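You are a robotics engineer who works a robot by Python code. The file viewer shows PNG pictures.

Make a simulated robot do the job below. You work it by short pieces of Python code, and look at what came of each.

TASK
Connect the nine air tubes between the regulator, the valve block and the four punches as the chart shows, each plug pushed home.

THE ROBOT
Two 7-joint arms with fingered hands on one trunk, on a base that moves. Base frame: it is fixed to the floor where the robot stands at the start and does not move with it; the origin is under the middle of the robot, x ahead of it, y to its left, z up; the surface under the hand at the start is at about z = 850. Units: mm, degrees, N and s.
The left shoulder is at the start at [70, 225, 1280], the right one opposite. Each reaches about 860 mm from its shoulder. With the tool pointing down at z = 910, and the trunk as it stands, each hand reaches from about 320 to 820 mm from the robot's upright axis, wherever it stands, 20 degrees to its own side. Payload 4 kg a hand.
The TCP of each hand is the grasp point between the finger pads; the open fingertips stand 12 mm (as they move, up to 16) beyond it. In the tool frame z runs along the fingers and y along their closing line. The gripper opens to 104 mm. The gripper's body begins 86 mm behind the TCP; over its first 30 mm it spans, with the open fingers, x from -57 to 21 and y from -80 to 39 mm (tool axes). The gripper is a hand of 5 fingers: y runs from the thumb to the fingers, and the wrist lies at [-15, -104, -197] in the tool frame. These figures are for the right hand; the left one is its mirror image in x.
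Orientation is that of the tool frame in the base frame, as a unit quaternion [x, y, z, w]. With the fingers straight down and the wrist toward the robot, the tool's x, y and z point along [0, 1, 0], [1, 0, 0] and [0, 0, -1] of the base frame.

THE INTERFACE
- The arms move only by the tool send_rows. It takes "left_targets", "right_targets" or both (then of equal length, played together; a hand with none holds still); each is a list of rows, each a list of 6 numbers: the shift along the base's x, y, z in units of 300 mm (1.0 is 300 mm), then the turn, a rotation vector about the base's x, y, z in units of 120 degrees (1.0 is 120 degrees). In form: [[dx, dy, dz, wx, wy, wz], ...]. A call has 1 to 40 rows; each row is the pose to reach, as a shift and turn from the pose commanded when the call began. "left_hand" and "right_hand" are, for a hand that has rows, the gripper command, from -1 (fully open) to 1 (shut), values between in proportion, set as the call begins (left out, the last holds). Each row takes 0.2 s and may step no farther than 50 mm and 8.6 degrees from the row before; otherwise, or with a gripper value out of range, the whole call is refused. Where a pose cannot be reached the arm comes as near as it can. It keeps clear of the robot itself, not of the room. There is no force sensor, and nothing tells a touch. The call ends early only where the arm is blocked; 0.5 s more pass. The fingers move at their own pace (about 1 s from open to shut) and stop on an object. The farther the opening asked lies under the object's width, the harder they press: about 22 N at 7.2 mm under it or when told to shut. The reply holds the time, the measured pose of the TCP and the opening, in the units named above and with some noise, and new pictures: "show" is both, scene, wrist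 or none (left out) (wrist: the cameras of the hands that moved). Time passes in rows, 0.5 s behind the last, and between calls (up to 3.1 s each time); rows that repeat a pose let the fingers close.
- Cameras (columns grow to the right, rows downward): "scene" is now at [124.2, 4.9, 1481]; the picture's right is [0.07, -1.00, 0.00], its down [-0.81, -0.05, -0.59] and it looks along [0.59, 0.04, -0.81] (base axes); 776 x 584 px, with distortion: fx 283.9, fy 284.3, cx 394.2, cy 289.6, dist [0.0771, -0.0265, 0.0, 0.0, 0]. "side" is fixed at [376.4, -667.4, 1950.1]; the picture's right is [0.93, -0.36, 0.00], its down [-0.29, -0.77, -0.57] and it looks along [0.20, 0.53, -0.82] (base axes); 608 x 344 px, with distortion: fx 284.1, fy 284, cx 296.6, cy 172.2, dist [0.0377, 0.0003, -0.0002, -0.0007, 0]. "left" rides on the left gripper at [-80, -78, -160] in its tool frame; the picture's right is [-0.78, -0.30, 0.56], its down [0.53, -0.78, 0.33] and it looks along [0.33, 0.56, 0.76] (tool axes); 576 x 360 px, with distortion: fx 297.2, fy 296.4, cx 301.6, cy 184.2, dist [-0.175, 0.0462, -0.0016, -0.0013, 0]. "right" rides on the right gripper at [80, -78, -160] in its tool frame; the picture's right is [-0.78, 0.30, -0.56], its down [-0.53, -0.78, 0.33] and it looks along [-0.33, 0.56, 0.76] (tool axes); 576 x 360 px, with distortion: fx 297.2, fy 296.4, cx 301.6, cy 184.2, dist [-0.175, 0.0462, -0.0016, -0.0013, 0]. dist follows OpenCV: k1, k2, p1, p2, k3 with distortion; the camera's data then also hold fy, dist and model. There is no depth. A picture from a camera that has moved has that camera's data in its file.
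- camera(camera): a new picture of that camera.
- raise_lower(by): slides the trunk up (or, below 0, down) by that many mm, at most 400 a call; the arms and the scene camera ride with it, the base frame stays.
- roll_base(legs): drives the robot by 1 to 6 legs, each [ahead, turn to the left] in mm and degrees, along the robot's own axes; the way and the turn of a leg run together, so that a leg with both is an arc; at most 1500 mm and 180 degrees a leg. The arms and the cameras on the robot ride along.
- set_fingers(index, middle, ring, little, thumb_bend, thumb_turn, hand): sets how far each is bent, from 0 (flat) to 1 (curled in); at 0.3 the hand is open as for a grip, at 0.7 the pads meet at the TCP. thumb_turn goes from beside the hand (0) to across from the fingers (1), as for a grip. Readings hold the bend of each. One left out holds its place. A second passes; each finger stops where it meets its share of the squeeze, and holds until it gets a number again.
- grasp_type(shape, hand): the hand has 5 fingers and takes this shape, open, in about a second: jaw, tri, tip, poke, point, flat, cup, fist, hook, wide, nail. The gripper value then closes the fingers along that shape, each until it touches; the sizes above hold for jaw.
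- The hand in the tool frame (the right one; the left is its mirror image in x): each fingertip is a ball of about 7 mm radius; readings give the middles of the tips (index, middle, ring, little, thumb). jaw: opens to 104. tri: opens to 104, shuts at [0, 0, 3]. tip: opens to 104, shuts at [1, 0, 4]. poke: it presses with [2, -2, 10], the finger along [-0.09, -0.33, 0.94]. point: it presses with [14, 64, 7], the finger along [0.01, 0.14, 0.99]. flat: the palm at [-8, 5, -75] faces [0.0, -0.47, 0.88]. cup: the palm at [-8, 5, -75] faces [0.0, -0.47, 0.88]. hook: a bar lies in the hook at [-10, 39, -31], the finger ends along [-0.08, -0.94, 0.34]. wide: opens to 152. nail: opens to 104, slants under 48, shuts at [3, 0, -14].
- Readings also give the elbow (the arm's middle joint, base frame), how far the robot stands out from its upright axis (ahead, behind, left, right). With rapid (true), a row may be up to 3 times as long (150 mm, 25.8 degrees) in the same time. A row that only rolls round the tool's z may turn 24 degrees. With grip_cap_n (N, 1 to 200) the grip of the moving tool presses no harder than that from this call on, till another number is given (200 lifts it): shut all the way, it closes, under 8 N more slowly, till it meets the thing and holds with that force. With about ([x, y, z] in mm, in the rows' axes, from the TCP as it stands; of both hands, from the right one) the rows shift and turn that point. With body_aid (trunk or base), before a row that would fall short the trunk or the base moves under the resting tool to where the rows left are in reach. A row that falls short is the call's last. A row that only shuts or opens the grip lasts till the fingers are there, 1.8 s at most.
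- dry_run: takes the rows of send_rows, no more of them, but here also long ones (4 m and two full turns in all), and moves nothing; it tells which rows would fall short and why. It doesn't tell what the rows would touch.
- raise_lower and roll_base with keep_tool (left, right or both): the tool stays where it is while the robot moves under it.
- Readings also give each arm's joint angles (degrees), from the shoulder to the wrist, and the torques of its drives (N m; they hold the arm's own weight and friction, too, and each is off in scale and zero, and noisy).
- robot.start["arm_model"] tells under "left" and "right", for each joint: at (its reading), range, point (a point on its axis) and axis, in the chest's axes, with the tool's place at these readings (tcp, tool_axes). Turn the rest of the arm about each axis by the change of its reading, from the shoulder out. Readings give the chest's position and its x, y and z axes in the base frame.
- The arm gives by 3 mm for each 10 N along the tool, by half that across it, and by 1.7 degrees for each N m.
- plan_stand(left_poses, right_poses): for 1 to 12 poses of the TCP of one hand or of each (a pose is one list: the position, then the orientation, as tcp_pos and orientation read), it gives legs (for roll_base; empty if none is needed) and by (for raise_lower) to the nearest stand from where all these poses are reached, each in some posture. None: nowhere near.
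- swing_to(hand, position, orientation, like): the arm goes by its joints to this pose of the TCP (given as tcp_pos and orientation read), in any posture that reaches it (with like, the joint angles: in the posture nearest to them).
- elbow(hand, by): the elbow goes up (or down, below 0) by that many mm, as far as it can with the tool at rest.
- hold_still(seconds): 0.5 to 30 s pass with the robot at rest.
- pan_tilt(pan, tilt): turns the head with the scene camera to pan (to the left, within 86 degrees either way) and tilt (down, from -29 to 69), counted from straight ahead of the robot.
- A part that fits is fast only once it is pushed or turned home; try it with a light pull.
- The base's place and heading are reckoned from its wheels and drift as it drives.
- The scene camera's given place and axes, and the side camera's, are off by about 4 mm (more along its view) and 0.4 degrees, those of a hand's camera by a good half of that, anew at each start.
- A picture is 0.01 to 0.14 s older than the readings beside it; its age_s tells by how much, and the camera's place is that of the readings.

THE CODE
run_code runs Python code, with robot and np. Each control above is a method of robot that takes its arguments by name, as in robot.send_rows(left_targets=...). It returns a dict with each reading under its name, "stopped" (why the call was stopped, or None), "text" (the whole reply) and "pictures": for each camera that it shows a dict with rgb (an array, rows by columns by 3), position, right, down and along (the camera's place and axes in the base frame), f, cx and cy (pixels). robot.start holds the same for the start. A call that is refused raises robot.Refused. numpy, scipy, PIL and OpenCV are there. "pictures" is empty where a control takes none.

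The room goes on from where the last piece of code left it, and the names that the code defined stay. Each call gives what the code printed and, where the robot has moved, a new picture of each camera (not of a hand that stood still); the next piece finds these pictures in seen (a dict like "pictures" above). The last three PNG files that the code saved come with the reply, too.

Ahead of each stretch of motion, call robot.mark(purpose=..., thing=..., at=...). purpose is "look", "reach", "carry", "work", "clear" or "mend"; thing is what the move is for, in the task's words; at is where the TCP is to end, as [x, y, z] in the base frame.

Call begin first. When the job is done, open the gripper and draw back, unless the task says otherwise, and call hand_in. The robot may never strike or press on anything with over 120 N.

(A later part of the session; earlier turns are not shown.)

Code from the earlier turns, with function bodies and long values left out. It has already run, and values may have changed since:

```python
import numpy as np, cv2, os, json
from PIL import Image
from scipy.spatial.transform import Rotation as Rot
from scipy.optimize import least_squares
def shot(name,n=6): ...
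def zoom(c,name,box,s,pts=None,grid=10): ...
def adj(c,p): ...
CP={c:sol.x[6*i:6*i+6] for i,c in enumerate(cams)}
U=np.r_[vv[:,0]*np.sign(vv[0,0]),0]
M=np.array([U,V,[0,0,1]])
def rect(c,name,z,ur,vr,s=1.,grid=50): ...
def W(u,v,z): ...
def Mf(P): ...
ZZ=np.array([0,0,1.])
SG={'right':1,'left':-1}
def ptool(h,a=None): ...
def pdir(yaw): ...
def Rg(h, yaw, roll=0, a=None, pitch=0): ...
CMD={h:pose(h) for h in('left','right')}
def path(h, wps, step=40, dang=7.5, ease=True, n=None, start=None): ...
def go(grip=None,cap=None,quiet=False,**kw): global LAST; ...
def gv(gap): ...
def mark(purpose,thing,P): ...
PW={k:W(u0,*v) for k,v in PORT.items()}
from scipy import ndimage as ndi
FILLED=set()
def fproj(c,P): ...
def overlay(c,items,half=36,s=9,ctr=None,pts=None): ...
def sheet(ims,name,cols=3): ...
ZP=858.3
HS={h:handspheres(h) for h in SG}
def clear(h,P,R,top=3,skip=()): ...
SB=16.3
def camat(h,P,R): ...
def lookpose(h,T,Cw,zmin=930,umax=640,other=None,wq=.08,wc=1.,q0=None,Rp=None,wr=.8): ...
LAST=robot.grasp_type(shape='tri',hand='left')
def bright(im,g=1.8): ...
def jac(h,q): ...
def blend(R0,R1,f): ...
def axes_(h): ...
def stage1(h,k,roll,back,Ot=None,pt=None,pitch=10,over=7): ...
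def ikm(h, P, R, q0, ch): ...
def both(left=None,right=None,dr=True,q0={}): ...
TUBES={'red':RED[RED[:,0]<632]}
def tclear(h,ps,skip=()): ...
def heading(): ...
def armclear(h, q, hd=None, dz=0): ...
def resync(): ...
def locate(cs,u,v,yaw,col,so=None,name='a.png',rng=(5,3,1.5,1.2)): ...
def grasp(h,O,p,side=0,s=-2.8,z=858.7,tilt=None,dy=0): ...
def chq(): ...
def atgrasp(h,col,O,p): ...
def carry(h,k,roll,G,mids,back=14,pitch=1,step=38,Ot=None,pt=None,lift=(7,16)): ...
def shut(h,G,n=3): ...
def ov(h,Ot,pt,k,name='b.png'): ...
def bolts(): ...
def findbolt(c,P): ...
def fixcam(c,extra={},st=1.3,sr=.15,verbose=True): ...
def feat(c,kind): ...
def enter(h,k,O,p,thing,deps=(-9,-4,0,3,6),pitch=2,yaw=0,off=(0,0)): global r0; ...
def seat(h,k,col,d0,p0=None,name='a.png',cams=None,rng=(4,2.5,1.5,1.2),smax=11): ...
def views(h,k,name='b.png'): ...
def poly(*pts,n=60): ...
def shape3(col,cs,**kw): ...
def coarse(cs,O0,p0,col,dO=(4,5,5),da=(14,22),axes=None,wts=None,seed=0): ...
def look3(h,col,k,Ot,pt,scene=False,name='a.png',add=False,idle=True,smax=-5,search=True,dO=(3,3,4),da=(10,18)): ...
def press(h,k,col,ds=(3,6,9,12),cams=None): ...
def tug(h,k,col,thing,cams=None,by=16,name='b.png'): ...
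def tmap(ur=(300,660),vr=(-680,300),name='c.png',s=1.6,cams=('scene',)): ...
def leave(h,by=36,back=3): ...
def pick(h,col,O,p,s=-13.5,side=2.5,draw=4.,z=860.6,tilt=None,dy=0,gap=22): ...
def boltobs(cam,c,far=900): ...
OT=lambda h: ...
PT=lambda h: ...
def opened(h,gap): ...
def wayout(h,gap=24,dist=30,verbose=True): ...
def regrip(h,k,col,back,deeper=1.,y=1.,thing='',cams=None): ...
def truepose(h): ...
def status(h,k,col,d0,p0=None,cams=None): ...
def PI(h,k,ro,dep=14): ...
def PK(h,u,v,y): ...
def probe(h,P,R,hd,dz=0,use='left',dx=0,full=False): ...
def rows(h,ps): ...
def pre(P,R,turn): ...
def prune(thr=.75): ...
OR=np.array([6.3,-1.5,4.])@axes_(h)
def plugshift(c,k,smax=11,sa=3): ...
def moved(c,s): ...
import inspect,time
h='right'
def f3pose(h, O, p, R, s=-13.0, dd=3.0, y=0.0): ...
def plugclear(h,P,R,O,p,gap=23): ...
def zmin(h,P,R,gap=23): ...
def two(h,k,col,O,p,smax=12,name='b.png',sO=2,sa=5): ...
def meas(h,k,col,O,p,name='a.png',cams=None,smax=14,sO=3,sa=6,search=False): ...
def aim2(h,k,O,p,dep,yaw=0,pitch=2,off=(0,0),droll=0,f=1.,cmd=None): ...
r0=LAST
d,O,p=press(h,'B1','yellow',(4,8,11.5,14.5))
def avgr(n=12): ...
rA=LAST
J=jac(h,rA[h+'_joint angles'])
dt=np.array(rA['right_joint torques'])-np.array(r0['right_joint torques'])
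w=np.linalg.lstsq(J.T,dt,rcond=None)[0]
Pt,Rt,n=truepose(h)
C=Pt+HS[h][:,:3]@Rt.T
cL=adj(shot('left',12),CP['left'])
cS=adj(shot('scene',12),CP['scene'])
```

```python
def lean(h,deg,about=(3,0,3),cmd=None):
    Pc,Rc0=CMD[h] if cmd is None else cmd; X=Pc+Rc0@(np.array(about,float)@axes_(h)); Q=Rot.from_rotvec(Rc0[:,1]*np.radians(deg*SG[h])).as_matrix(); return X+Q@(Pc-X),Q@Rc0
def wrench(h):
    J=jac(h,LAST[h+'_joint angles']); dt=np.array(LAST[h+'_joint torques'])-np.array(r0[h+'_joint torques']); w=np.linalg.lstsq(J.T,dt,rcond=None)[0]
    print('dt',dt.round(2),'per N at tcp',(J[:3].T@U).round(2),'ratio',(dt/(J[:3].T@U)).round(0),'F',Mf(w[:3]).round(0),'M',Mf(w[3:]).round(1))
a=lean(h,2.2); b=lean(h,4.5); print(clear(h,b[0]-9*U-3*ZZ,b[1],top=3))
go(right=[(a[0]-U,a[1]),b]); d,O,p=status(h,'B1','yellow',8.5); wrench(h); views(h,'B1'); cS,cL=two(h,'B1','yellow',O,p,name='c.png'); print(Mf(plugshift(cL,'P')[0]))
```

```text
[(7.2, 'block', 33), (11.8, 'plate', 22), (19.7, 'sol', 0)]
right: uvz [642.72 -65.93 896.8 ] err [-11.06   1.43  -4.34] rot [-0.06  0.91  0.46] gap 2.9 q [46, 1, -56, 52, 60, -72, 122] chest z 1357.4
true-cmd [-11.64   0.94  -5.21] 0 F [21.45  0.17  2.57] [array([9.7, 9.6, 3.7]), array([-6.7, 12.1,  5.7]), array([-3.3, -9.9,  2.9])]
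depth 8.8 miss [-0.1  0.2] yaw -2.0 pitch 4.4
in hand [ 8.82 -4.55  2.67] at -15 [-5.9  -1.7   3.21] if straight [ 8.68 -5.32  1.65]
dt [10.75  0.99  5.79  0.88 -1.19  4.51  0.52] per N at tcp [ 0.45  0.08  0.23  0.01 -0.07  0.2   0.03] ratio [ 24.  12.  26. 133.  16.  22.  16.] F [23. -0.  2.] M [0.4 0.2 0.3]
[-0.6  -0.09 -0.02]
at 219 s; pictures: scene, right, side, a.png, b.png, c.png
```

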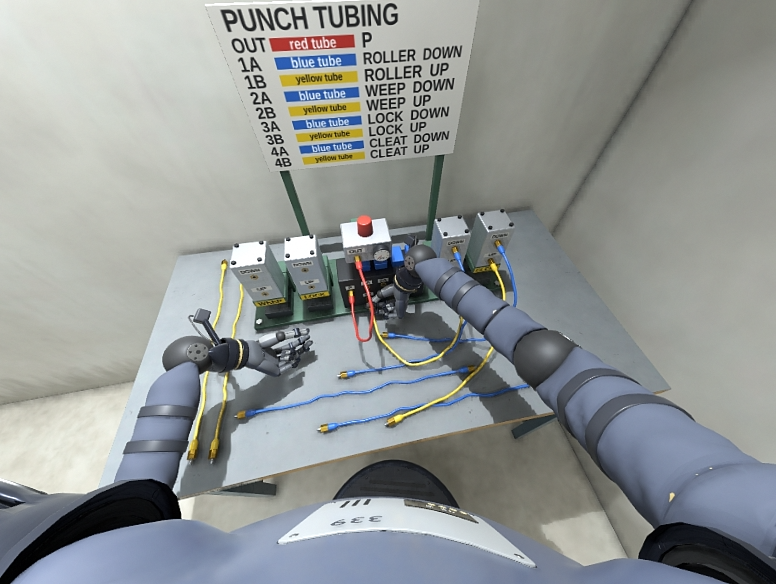

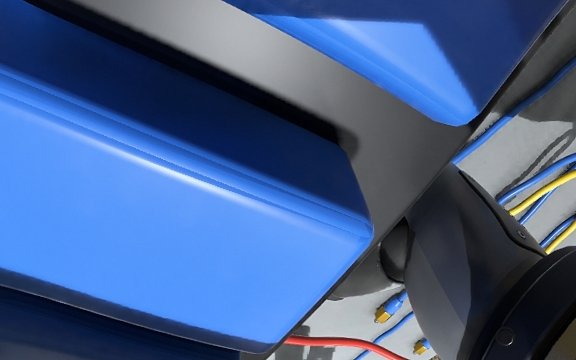

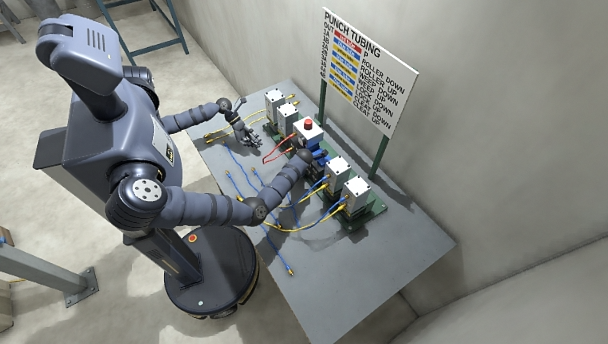

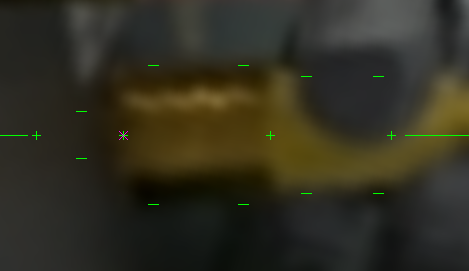

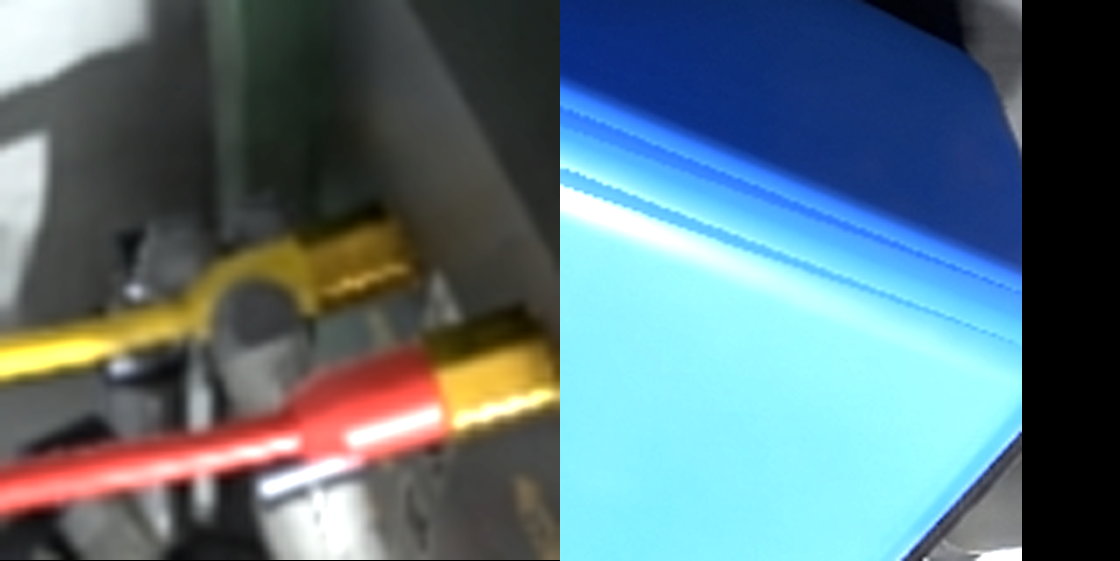

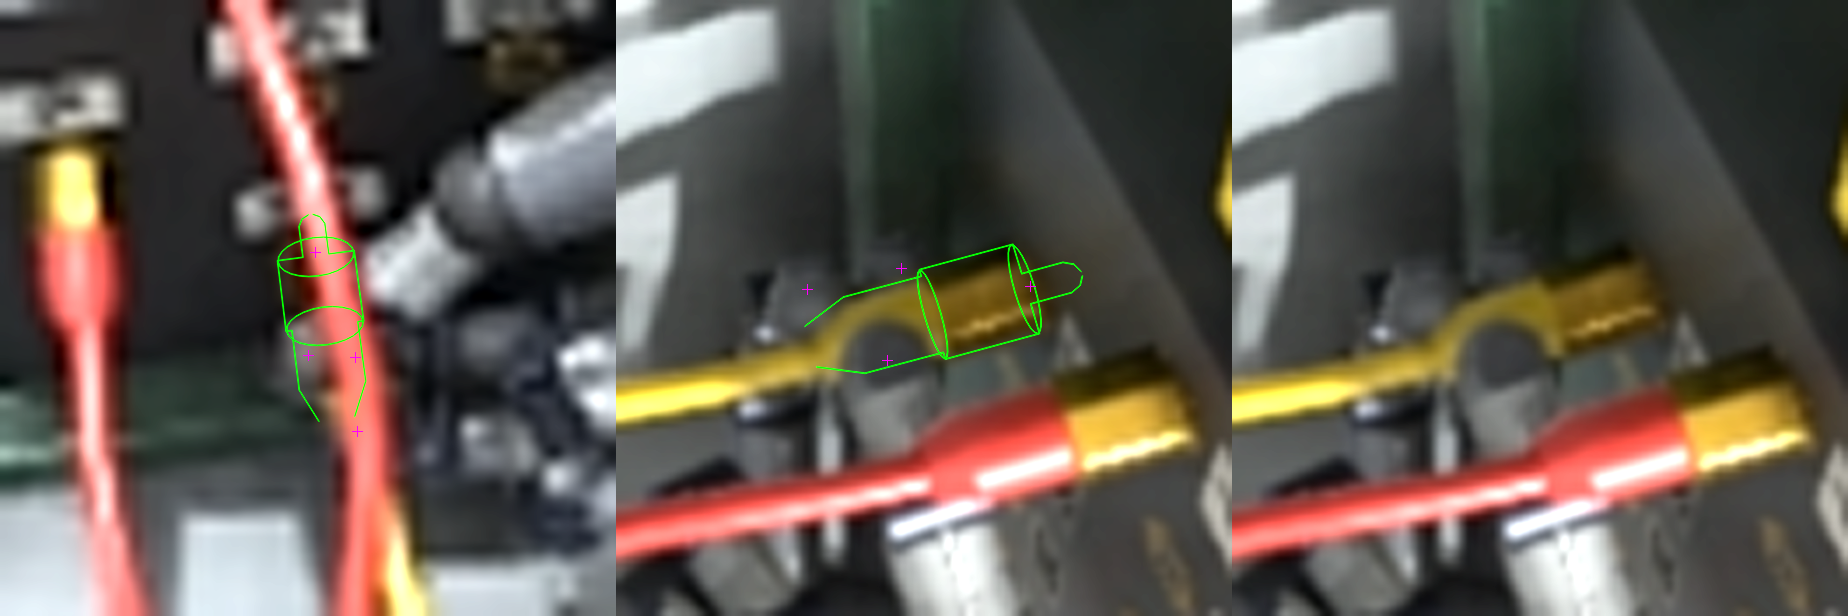

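```python
P0,R0=CMD[h]; go(right=[(P0+W(1,0,1.8),R0),(P0+W(2.5,0,2.8),R0)]); d,O,p=status(h,'B1','yellow',9); wrench(h); cS,cL=two(h,'B1','yellow',O,p,name='c.png'); print(Mf(plugshift(cL,'P')[0]))
```

```text
right: uvz [642.7  -65.46 898.7 ] err [-13.6    1.75  -5.24] rot [-0.01  1.16  0.48] gap 2.9 q [46, 1, -56, 52, 60, -72, 122] chest z 1357.3
true-cmd [-14.07   0.94  -6.8 ] 0 F [27.42  1.49  5.89] [array([9.7, 9.6, 3.7]), array([-6.7, 12.1,  5.7]), array([-3.3, -9.9,  2.9])]
depth 8.5 miss [-0.  0.] yaw -2.5 pitch 2.1
in hand [ 8.4  -4.06  3.08] at -15 [-6.41 -1.73  3.49] if straight [ 8.37 -4.25  2.14]
dt [14.94 -0.36  8.03  1.97 -1.13  5.72  0.55] per N at tcp [ 0.45  0.08  0.22  0.01 -0.07  0.2   0.03] ratio [ 33.  -4.  36. 272.  16.  28.  17.] F [32.  2.  4.] M [0.5 1.1 0.9]
[-0.66 -0.01 -0.3 ]
at 220 s; pictures: scene, side, a.png, c.png
```

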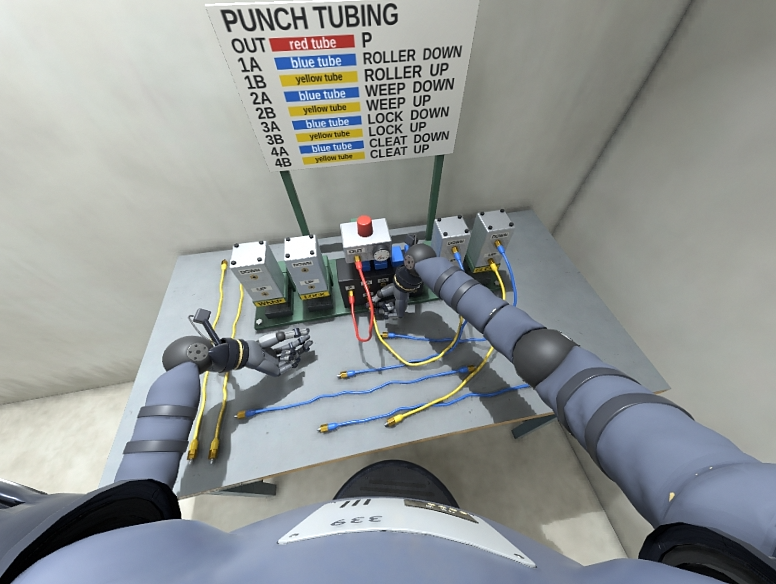

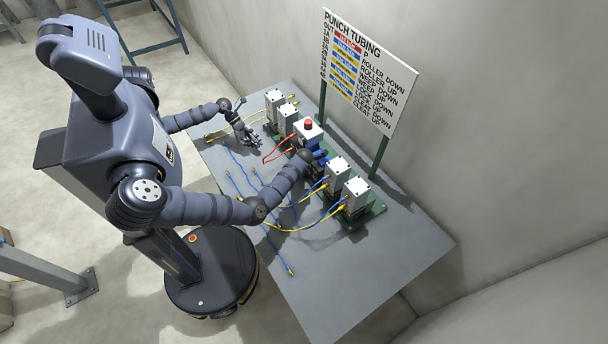

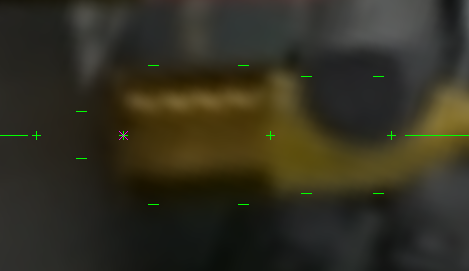

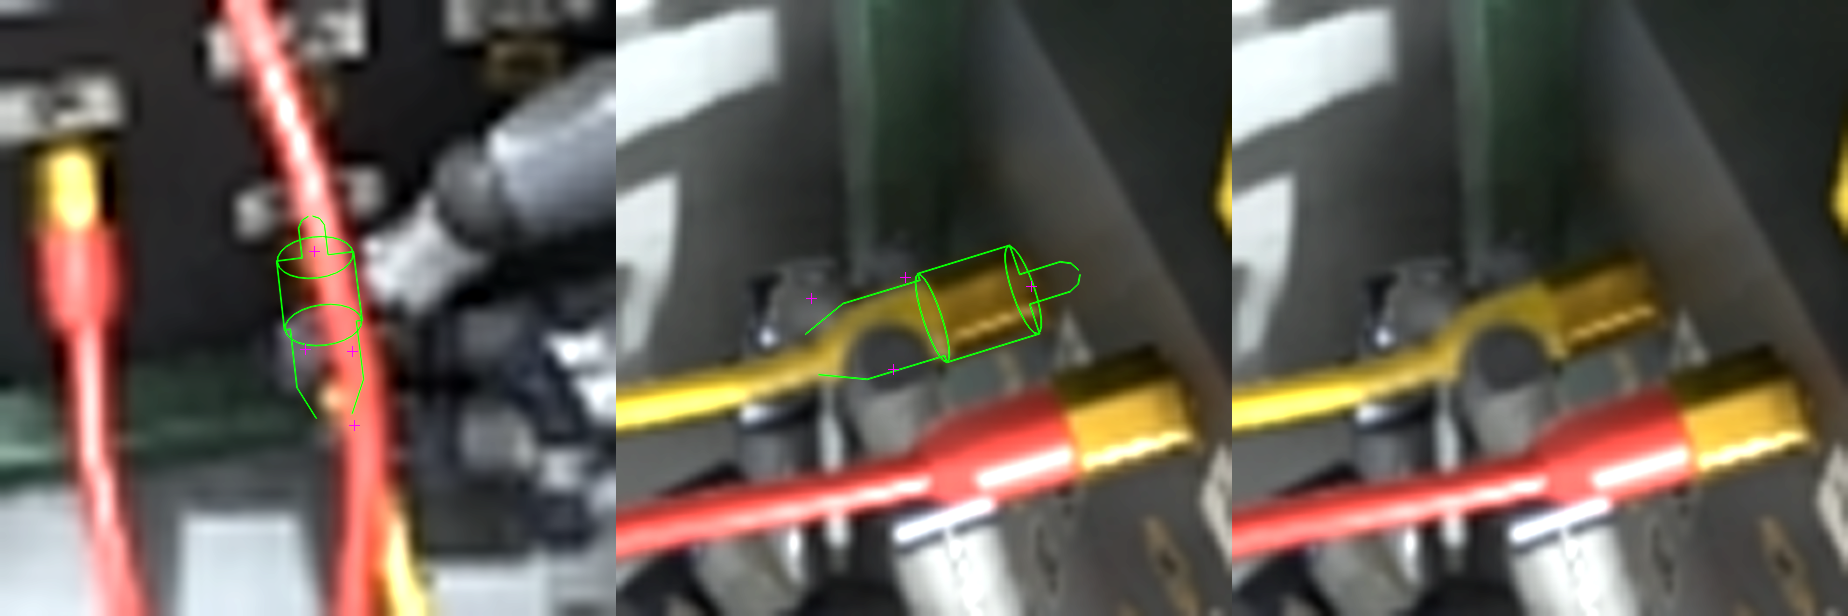

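```python
P0,R0=CMD[h]; P1=P0+W(-20,0,-4.5); mark('work','yellow tube: 1B',P1); go(right=[(P0+(P1-P0)*f,R0) for f in(.5,1)]); d,O,p=status(h,'B1','yellow',9); wrench(h); cS,cL=two(h,'B1','yellow',O,p,name='c.png'); print(Mf(plugshift(cL,'P')[0]))
```

```text
right: uvz [639.93 -66.   898.8 ] err [ 3.65  1.35 -0.64] rot [ 0.24 -0.07 -0.08] gap 2.5 q [44, 3, -56, 57, 59, -72, 125] chest z 1358.1
true-cmd [ 2.16 -0.24  0.35] 0 F [-6.23 -2.83  2.67] [array([10.2, 11.1,  2.9]), array([-5.5, 10.1,  5.7]), array([-0.6, -9.7,  2.8])]
depth 8.8 miss [-0.   0.1] yaw -0.1 pitch 1.1
in hand [12.59 -2.63  5.28] at -15 [-2.24 -0.49  4.7 ] if straight [12.57 -2.85  5.16]
dt [-1.56  0.88 -0.05  0.11  0.22 -1.21 -0.31] per N at tcp [ 0.45  0.07  0.24 -0.   -0.08  0.2   0.03] ratio [ -3.  12.  -0. -23.  -3.  -6. -10.] F [-6. -3.  2.] M [ 0.5 -0.1  0. ]
[-0.51 -0.04 -0.05]
at 221 s; pictures: scene, right, left, side, a.png, c.png
```

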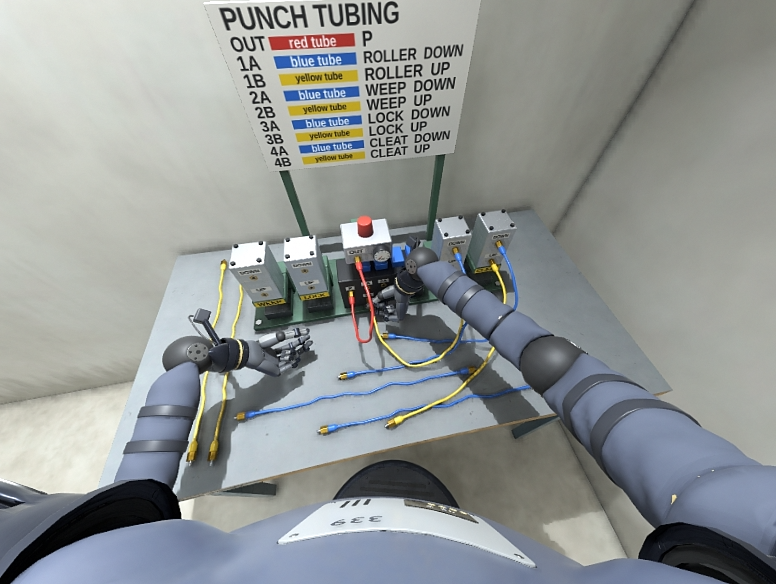

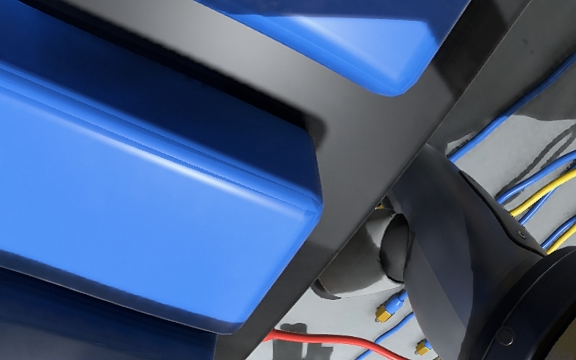

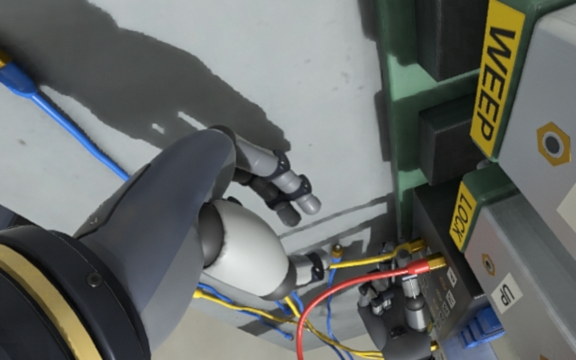

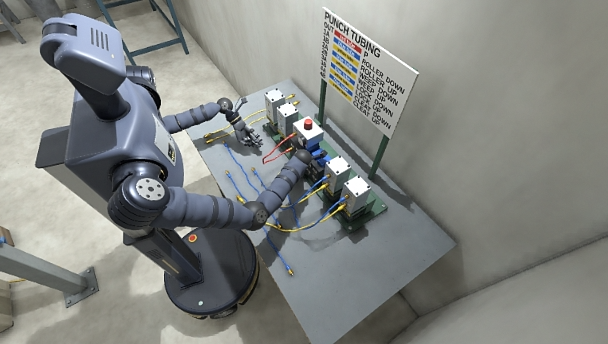

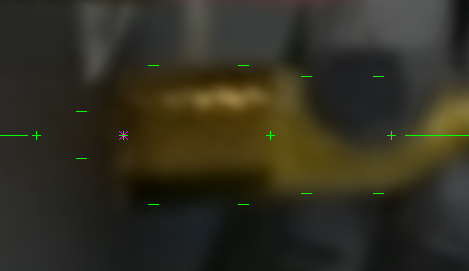

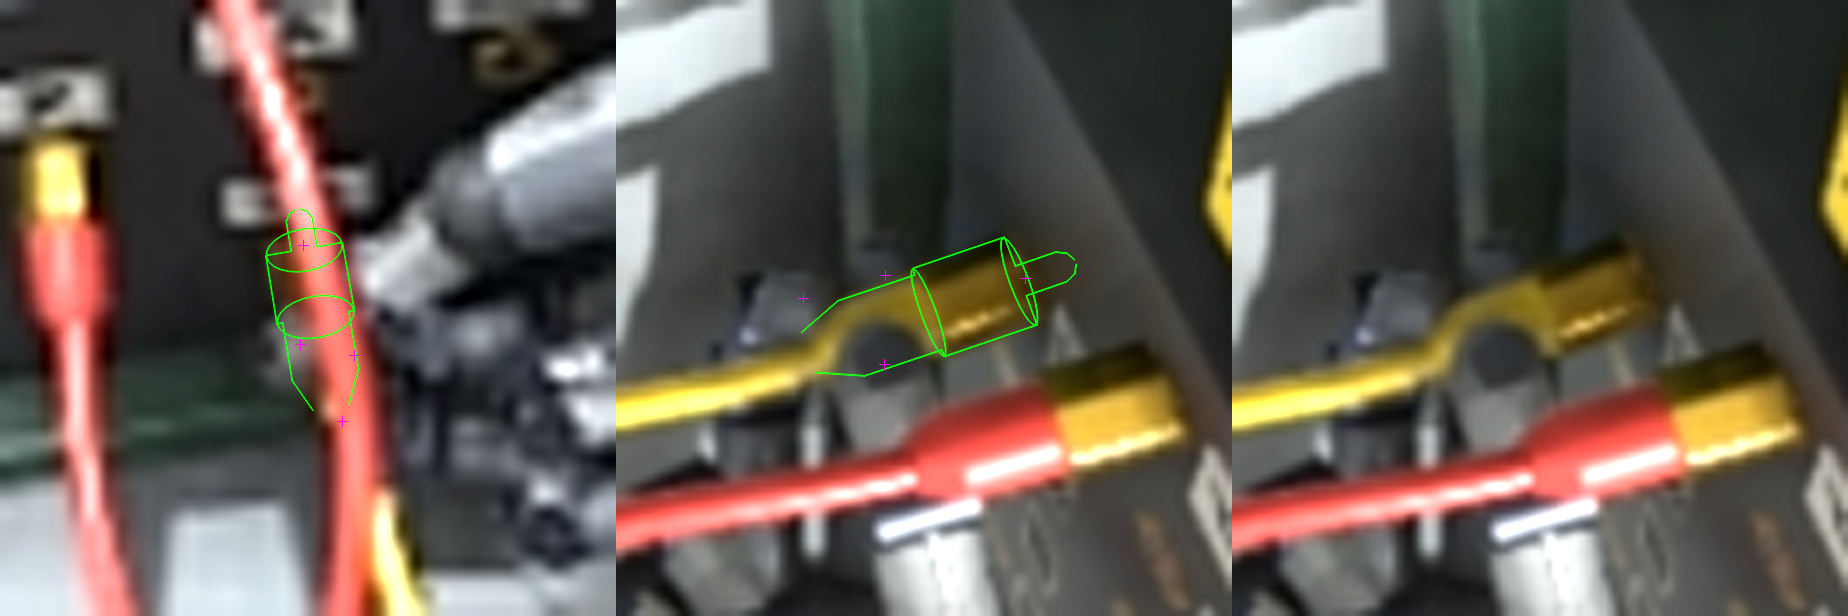

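```python
FILLED.add('B1')
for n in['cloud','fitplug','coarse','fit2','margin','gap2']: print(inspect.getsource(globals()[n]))
for k in('y3','bb','y4','ba'): print(k,TUBES[k][::8].round(0).tolist())
Image.fromarray(bright(zoom(shot('side',10),None,(200,110,340,260),7,grid=0),1.2)).save('a.png')
```

```text
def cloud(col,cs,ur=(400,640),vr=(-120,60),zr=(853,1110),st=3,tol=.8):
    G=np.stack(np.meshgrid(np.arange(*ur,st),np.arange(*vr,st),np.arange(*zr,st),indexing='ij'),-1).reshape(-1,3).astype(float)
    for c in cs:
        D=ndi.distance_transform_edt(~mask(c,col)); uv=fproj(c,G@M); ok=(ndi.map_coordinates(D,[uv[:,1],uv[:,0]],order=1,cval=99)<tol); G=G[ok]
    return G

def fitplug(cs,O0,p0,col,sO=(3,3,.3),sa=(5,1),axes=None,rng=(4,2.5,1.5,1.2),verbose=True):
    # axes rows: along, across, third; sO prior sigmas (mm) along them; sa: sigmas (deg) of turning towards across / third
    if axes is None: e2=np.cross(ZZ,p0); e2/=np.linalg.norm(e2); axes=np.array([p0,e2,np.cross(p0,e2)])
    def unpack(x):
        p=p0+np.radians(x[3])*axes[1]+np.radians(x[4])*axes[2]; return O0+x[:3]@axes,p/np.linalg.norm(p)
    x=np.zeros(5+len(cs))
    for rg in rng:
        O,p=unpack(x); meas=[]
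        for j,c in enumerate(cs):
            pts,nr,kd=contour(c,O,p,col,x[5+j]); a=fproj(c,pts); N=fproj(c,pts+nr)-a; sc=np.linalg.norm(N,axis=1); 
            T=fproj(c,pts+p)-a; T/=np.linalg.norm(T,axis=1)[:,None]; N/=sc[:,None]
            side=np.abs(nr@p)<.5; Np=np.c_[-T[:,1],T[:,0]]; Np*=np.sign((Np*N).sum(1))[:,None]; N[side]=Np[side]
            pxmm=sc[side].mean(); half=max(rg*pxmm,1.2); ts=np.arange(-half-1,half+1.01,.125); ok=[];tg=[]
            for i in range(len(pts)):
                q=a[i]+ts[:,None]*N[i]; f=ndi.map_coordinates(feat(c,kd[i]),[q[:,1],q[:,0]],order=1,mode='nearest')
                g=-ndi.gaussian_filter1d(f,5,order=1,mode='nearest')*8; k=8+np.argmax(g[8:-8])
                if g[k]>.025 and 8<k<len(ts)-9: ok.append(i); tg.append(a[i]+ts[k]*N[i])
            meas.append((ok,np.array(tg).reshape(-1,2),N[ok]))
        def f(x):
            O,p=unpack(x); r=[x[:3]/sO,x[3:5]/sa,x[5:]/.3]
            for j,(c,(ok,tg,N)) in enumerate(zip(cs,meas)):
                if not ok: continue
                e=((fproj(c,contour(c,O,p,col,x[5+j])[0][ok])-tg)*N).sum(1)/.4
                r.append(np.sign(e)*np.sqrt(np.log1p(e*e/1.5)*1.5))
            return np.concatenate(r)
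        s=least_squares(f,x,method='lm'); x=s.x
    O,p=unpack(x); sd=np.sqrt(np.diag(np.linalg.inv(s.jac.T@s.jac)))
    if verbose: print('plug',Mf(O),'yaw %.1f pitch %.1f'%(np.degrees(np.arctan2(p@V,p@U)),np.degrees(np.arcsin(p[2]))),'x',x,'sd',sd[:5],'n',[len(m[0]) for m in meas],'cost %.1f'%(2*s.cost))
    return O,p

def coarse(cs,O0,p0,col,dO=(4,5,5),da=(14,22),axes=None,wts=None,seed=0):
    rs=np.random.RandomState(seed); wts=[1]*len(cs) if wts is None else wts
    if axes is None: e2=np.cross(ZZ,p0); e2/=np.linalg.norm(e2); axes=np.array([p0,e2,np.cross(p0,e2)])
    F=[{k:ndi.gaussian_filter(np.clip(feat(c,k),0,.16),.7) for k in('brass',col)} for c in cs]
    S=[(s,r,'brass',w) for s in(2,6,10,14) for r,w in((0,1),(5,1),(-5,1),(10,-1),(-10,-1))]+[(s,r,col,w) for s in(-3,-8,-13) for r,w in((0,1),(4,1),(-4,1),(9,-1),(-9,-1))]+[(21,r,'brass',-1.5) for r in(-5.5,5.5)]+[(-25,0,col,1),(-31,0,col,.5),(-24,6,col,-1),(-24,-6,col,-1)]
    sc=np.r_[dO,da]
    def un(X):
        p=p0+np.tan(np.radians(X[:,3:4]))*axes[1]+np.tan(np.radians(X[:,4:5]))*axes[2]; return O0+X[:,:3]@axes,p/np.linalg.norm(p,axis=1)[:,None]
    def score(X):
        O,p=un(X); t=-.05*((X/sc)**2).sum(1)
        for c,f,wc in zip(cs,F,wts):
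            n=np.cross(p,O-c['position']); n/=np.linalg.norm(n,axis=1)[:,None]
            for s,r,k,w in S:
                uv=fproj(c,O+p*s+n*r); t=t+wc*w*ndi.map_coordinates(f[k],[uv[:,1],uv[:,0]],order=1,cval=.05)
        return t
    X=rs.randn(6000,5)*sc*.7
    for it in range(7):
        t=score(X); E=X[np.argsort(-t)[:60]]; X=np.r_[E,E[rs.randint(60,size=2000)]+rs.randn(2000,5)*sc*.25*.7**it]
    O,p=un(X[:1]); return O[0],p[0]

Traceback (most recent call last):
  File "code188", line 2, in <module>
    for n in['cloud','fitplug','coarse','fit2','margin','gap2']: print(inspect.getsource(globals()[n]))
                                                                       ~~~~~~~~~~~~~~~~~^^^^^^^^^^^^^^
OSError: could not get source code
at 221 s; pictures: none, as the robot has not moved
```

```python
def tmask(c,col):
    a=c['rgb'].astype(float); Rr,G,B=a[...,0],a[...,1],a[...,2]; S=Rr+G+B+30
    return {'yellow':((Rr+G)/2-B)/S>.10,'blue':((B-Rr)/S>.14)&(G>Rr+15),'red':(Rr-(G+B)/2)/S>.15}[col]
def ridge(c,col):
    m=tmask(c,col); return ndi.gaussian_filter(ndi.distance_transform_edt(~m)-.5*np.minimum(ndi.distance_transform_edt(m),2)+1,.6)
def tubefit(col,cs,endA,endB,mids,L=481,N=32,wb=.12,wg=.0,show=None):
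    # ends: (O,p) in machine frame; returns polyline in machine frame
    A=endA[0]-21*endA[1]; B=endB[0]-21*endB[1]; ds=L/N; X0=poly(A,A-25*endA[1],*mids,B-25*endB[1],B,n=N+1); Ds=[ridge(c,col) for c in cs]
    def build(x): return np.r_[[A],x.reshape(-1,3),[B]]
    def f(x,sc):
        X=build(x); E=np.r_[[A+ds*endA[1]],X,[B+ds*endB[1]]]; r=[(np.linalg.norm(np.diff(X,axis=0),axis=1)-ds)*.7,(np.diff(E,2,axis=0)*wb*2).ravel(),np.minimum(X[:,2]-854.5,0),(np.diff(E,3,axis=0)*wb*2).ravel()]
        Y=np.r_[X[1:-1],(X[1:]+X[:-1])/2]@M
        for c,D in zip(cs,Ds):
            uv=fproj(c,Y); e=ndi.map_coordinates(D,[uv[:,1],uv[:,0]],order=1,mode='nearest'); r.append(e/np.sqrt(1+(e/sc)**2)*.6)
        return np.concatenate(r)
    x=X0[1:-1].ravel()
    for sc in(5,2.5,1.5): x=least_squares(f,x,args=(sc,),max_nfev=25,diff_step=None).x
    return poly(*build(x),n=70)
def endp(k): return Mf(PW[k])-np.array([SB,0,0]),np.array([1.,0,0])
def endt(u,v,yaw): return np.array([u,v,ZP]),Mf(pdir(yaw))
def showt(cs,boxes,keys,name='a.png',s=(3.4,6)):
    ims=[]
    for c,b,sc in zip(cs,boxes,s):
        im=np.ascontiguousarray(bright(zoom(c,None,b,sc,grid=0),1.1))
        for k in keys:
            for q in fproj(c,TUBES[k][::2]@M): cv2.circle(im,(int((q[0]-b[0]+.5)*sc),int((q[1]-b[1]+.5)*sc)),1,(255,0,255),-1)
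        ims.append(im)
    sheet(ims,name,2)
for k in('y3','bb','y4','ba'): print(k,TUBES[k][::8].round(0).tolist())
cS=adj(shot('scene',10),CP['scene']); cD=adj(shot('side',10),CP['side']) if 'side' in CP else shot('side',10); print(CP)
TUBES['y3']=tubefit('yellow',[cS,cD],endp('B1'),endp('RU'),[(540,-85,890),(470,-140,890),(470,-215,915),(540,-280,960)])
TUBES['bb']=tubefit('blue',[cS,cD],endp('RD'),endt(479,19,90),[(560,-286,1010),(500,-250,900),(480,-150,857)])
TUBES['y4']=tubefit('yellow',[cS,cD],endp('CU'),endt(353,-76,102),[(560,-390,960),(450,-320,890),(385,-200,860)])
TUBES['ba']=tubefit('blue',[cS,cD],endp('CD'),endt(566,-100,78),[(560,-400,1010),(510,-380,900),(515,-270,857)])
showt([cS,cD],[(320,210,560,450),(210,130,340,270)],('y3','bb','y4','ba'),s=(4,7))
for k in('y3','bb','y4','ba'): print(k,TUBES[k][::8].round(0).tolist())
```

```text
y3 [[630.0, -285.0, 985.0], [588.0, -281.0, 977.0], [552.0, -271.0, 961.0], [522.0, -252.0, 939.0], [497.0, -225.0, 917.0], [475.0, -195.0, 896.0], [456.0, -162.0, 879.0], [442.0, -125.0, 866.0]]
bb [[630.0, -285.0, 1050.0], [588.0, -288.0, 1034.0], [556.0, -292.0, 1003.0], [529.0, -289.0, 967.0], [507.0, -277.0, 929.0], [494.0, -249.0, 897.0], [488.0, -211.0, 876.0], [485.0, -168.0, 863.0]]
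y4 [[630.0, -398.0, 985.0], [578.0, -392.0, 974.0], [536.0, -369.0, 949.0], [503.0, -337.0, 922.0], [477.0, -297.0, 897.0], [456.0, -253.0, 874.0], [433.0, -206.0, 865.0], [409.0, -158.0, 860.0]]
ba [[630.0, -398.0, 1050.0], [583.0, -405.0, 1029.0], [546.0, -409.0, 992.0], [518.0, -404.0, 947.0], [505.0, -381.0, 905.0], [505.0, -338.0, 871.0], [508.0, -291.0, 861.0], [523.0, -240.0, 856.0]]
{'scene': array([-0.66, -2.33,  6.74, -0.16,  0.07,  0.01]), 'right': array([ 0.96, -0.45,  4.77,  0.05,  0.2 ,  0.2 ]), 'left': array([ 0.45,  2.99, -3.15, -0.17,  0.11,  0.2 ]), 'side': array([ 0.11, -0.86,  1.93,  0.1 ,  0.07, -0.2 ])}
y3 [[631.0, -63.0, 899.0], [576.0, -68.0, 890.0], [526.0, -89.0, 878.0], [482.0, -123.0, 870.0], [462.0, -174.0, 878.0], [472.0, -224.0, 900.0], [502.0, -263.0, 927.0], [546.0, -283.0, 954.0], [597.0, -287.0, 978.0]]
bb [[631.0, -287.0, 1050.0], [581.0, -288.0, 1027.0], [541.0, -284.0, 988.0], [508.0, -275.0, 944.0], [483.0, -251.0, 901.0], [478.0, -203.0, 874.0], [476.0, -149.0, 862.0], [475.0, -93.0, 857.0], [479.0, -37.0, 857.0]]
y4 [[631.0, -397.0, 986.0], [578.0, -400.0, 967.0], [531.0, -387.0, 941.0], [487.0, -364.0, 913.0], [450.0, -332.0, 886.0], [420.0, -288.0, 866.0], [394.0, -240.0, 856.0], [376.0, -186.0, 855.0], [364.0, -131.0, 857.0]]
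ba [[631.0, -397.0, 1050.0], [579.0, -401.0, 1031.0], [536.0, -403.0, 995.0], [506.0, -390.0, 950.0], [492.0, -356.0, 907.0], [501.0, -313.0, 873.0], [517.0, -262.0, 857.0], [532.0, -207.0, 854.0], [551.0, -154.0, 856.0]]
at 221 s; pictures: a.png
```

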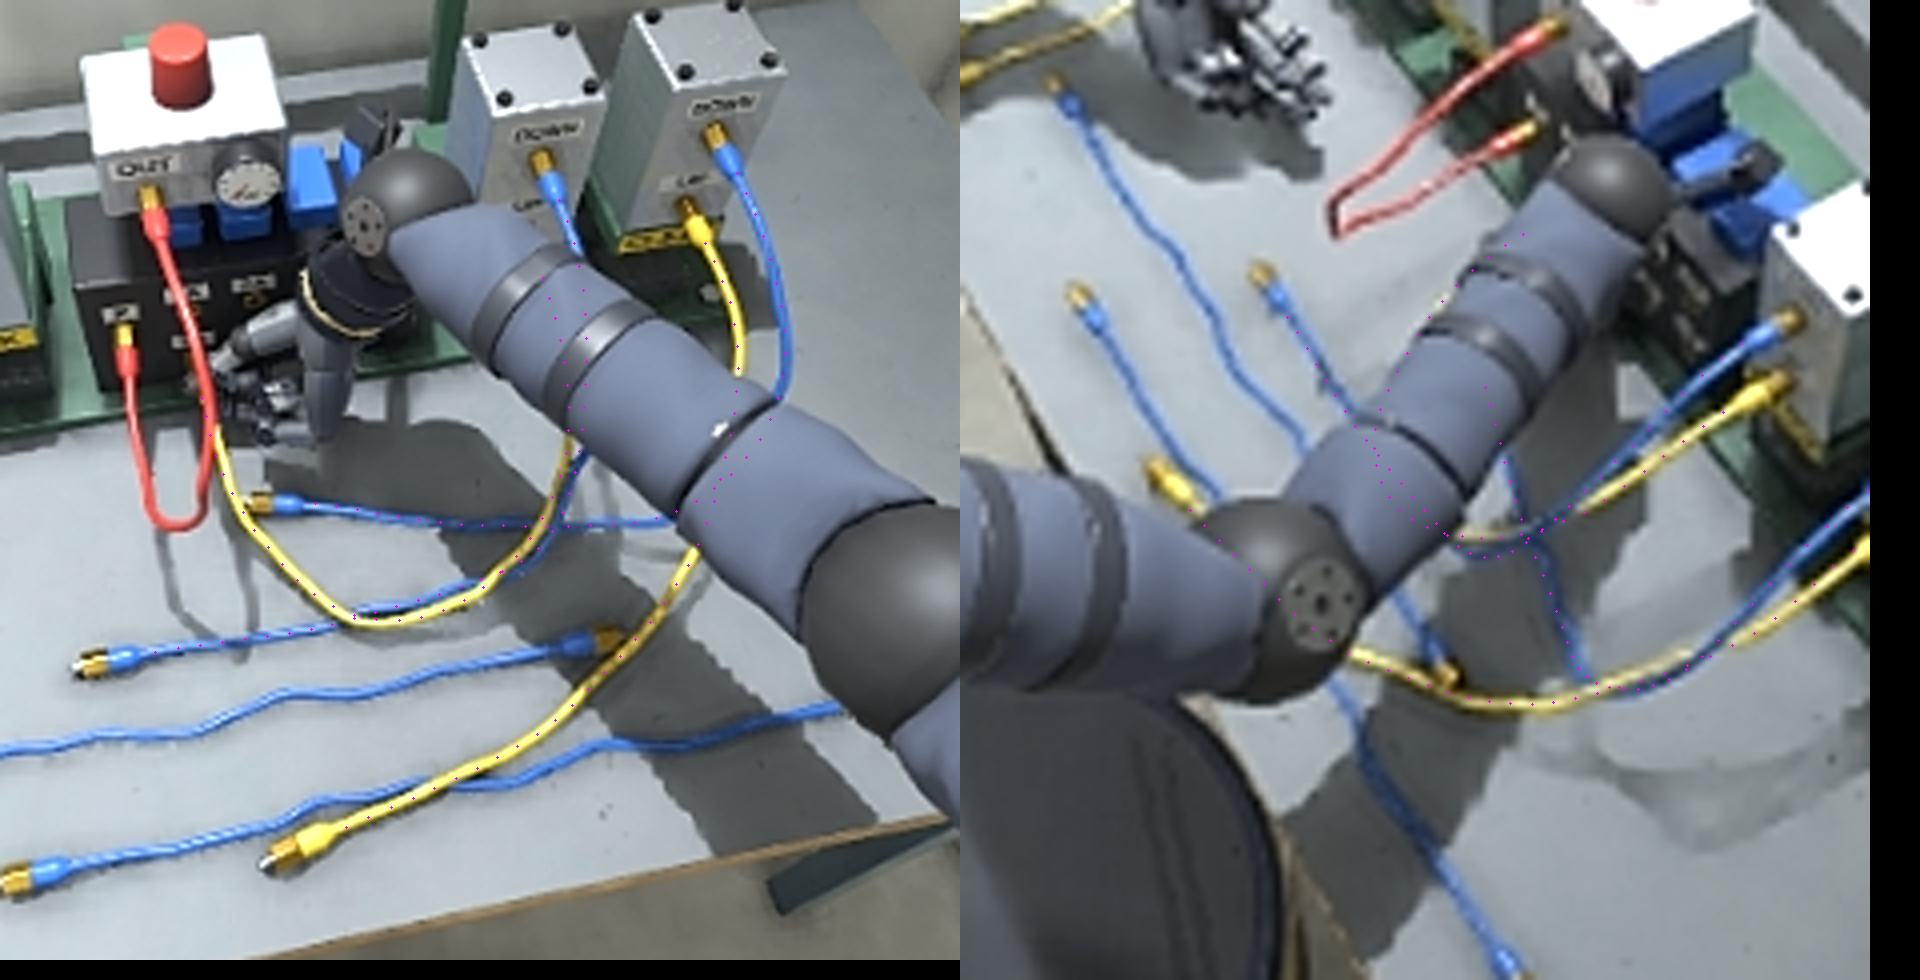

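```python
O,p=locate([cS,cD],353,-76,102,'yellow'); Oy,py=O,p
h='right'; G=grasp(h,O,p,side=1.5,s=-5.8,z=860.3); H=(G[0]+26*ZZ,G[1])
l0,w0=wayout(h,24)
Pl,Rl,ql=lookpose('left',PW['B4']-15*U,W(580,150,1075),Rp=CMD['left'][1],zmin=900,wr=.5)
for ro in(5,10,15,20,25,30,35,40):
    a=stage1(h,'B4',ro,-12,OR,ptool(h),1); q,e,m=ikm(h,*a,[50,5,-60,60,40,-80,130],chq()); print(ro,clear(h,*a,top=3),tclear(h,[a],skip=('y4',)),q.round(),round(e,1),round(m))
```

```text
plug [355.05 -75.4  858.26] yaw 104.3 pitch 0.3 x [ 0.16 -2.13 -0.04  2.32  0.3   0.28  0.28] sd [0.32 0.22 0.3  1.3  0.97] n [34, 33] cost 43.3
way out: clear 4.8 tubes 16 ang 0 roll 0 back 4
look q [-10.  10.   0. 118.  45. -78. 131.] tcp [552.12 -18.7  979.52] cam [ 580.01  150.04 1074.97] px [[407.5  219.09]] z [ 0.33 -0.93 -0.13] y [-0.07  0.12 -0.99] pen [0. 0. 0. 0.] turn 0.9650845772159841
5 [(-15.5, 'reg', 0), (-6.6, 'gauge', 7), (5.0, 'block', 33)] {'red': (23, 0), 'y3': (45, 0), 'bb': (67, 0), 'ba': (102, 0)} [ 55.  -2. -77.  54.  26. -97. 134.] 0.0 17
10 [(-6.8, 'reg', 1), (4.6, 'gauge', 9), (5.0, 'block', 33)] {'red': (42, 0), 'y3': (40, 0), 'bb': (62, 0), 'ba': (102, 0)} [ 54.   1. -74.  57.  27. -95. 133.] 0.0 20
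15 [(5.0, 'block', 33), (9.6, 'reg', 1), (10.3, 'R', 16)] {'red': (61, 0), 'y3': (35, 0), 'bb': (58, 0), 'ba': (102, 0)} [ 53.   3. -72.  60.  30. -93. 131.] 0.0 22
20 [(5.0, 'block', 33), (8.1, 'R', 16), (20.1, 'Rdie', 20)] {'red': (79, 0), 'y3': (32, 0), 'bb': (54, 0), 'ba': (101, 0)} [ 52.   6. -69.  62.  32. -90. 130.] 0.0 25
25 [(5.0, 'block', 33), (7.6, 'R', 16), (19.2, 'Rdie', 20)] {'red': (97, 0), 'y3': (28, 0), 'bb': (49, 0), 'ba': (99, 0)} [ 51.   8. -67.  63.  35. -88. 128.] 0.0 27
30 [(5.0, 'block', 33), (7.5, 'R', 16), (16.3, 'plugRU', 13)] {'red': (113, 0), 'y3': (24, 0), 'bb': (38, 0), 'ba': (97, 0)} [ 50.   9. -64.  64.  38. -85. 126.] 0.0 28
35 [(1.0, 'R', 2), (5.0, 'block', 33), (8.7, 'plugRU', 13)] {'red': (125, 0), 'y3': (16, 0), 'bb': (24, 0), 'ba': (95, 0)} [ 49.  11. -62.  64.  42. -83. 123.] 0.0 30
40 [(-15.5, 'R', 2), (1.4, 'plugRU', 13), (5.1, 'block', 33)] {'red': (129, 0), 'y3': (10, 0), 'bb': (11, 0), 'ba': (93, 0)} [ 48.  12. -59.  64.  45. -80. 120.] 0.0 31
at 221 s; pictures: a.png
```

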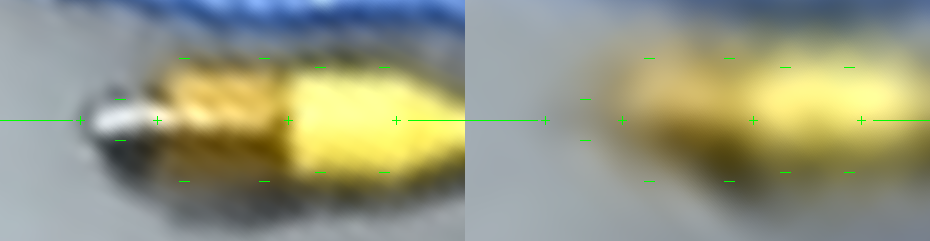

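```python
PL,RL=CMD['left']; Lp=(PL+W(0,-5,48),RL); print(fproj(camat('left',*Lp),np.array([PW['B4'],PW['A4'],PW['P'],PW['B4']-40*U])).round(0))
print('way',Mf(w0[0]),Mf(H[0]))
R1=w0[1]; mids=[w0,(W(600,-120,950),blend(R1,Rg(h,10,35),.7)),(W(510,-140,975),Rg(h,40,15)),(W(410,-110,940),Rg(h,82,3)),H]
ps=l0*2+path(h,mids,step=42,start=l0[-1]); pl=path('left',[Lp],n=6)
keep=HS[h]; HS[h]=opened(h,24); print([clear(h,*q,top=1)[0][:2] for q in ps]); print(tclear(h,ps[3:])); HS[h]=keep
qs=both(left=pl,right=ps); print([armclear(h,q) for q in qs[h][::3]])
```

```text
[[408. 255.]
 [421. 285.]
 [425. 223.]
 [385. 264.]]
way [630.82 -93.66 913.52] [358.04 -81.36 886.3 ]
[(1.5, 'plugB1'), (1.5, 'plugB1'), (12.3, 'plugB1'), (21.7, 'R'), (37.9, 'R'), (30.9, 'reg'), (29.2, 'reg'), (36.9, 'reg'), (51.9, 'gauge'), (66.9, 'gauge'), (85.1, 'gauge'), (105.5, 'gauge'), (114.7, 'gauge'), (127.0, 'gauge'), (142.0, 'gauge'), (159.4, 'gauge'), (174.6, 'plugOUT'), (188.7, 'plugB1'), (200.1, 'plugB1'), (210.6, 'plugB1'), (220.6, 'plugB1'), (225.5, 'plugB1')]
{'red': (36, 1), 'y3': (42, 0), 'bb': (63, 0), 'y4': (24, 18), 'ba': (63, 0)}
left 6 margin 29 end q [-15  21  14 115  63 -80 124] clear (70.9, 'W', 1)
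right 22 margin 17 end q [  56   24 -123  123   -4  -71  101] clear (-3.4, 'plugB1', 30)
arms apart 158 at 0
['every row is in reach']
[((16, 'block'), (6, 'y3'), 875), ((22, 'R'), (40, 'y3'), 903), ((29, 'reg'), (53, 'red'), 935), ((67, 'gauge'), (50, 'red'), 953), ((115, 'gauge'), (54, 'red'), 959), ((160, 'gauge'), (70, 'red'), 945), ((219, 'gauge'), (62, 'y4'), 917), ((254, 'plate'), (22, 'y4'), 874)]
at 221 s; pictures: scene, side
```

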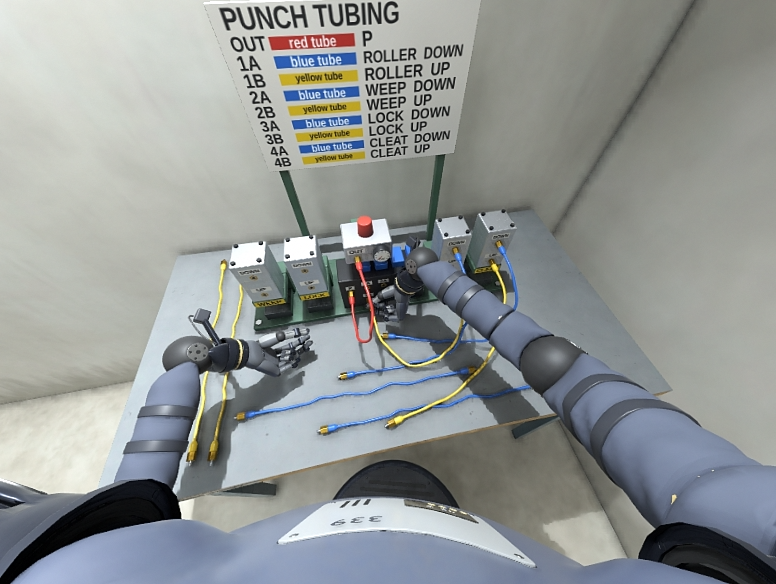

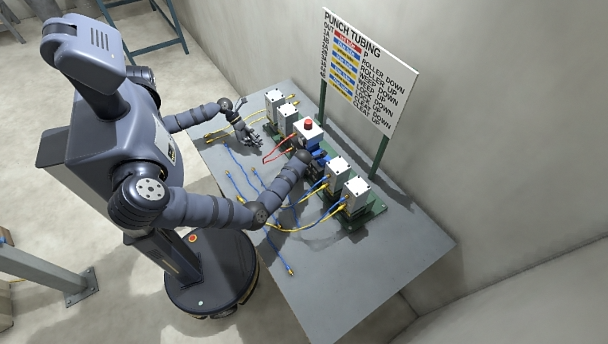

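```python
mark('clear','yellow tube: 1B',ps[3][0]); go(right=ps[:4],grip=gv(24))
mark('reach','yellow tube: CLEAT UP to 4B',H[0]); go(right=ps[4:],left=pl,grip={'right':gv(19)})
O,p=atgrasp(h,'yellow',Oy,py); cR=adj(shot(h,5),CP[h]); rect(cR,'b.png',854.5,(320,410),(-150,-30),8,10)
d_,O_,p_=seat(h,'B1','yellow',9.5,name='c.png')
```

```text
right: uvz [ 625.37 -104.9   924.7 ] err [ 0.09  0.56 -1.18] rot [-0.27  0.31 -0.21] gap 25.1 q [46, 10, -59, 67, 58, -78, 127] chest z 1358.7
right: uvz [357.22 -81.04 887.3 ] err [-0.82  0.33  1.  ] rot [-0.48  0.13 -0.  ] gap 18.5 q [52, 26, -119, 122, -4, -72, 97] chest z 1357.8
left: uvz [562.77  97.4  980.8 ] err [-0.9   0.8  -0.61] rot [ 0.18 -0.11 -0.13] gap 22.5 q [-15, 22, 14, 115, 63, -80, 124] chest z 1357.8
plug [356.43 -75.14 858.25] yaw 102.7 in hand [ 5.73 -0.92 28.47] [ 1.58 -0.44] tips z [np.float64(883.2), np.float64(881.7), np.float64(883.4)]
depth 9.2 miss [-0. -0.] yaw 1.1 pitch 1.3
at 227 s; pictures: scene, right, left, side, a.png, b.png, c.png
```

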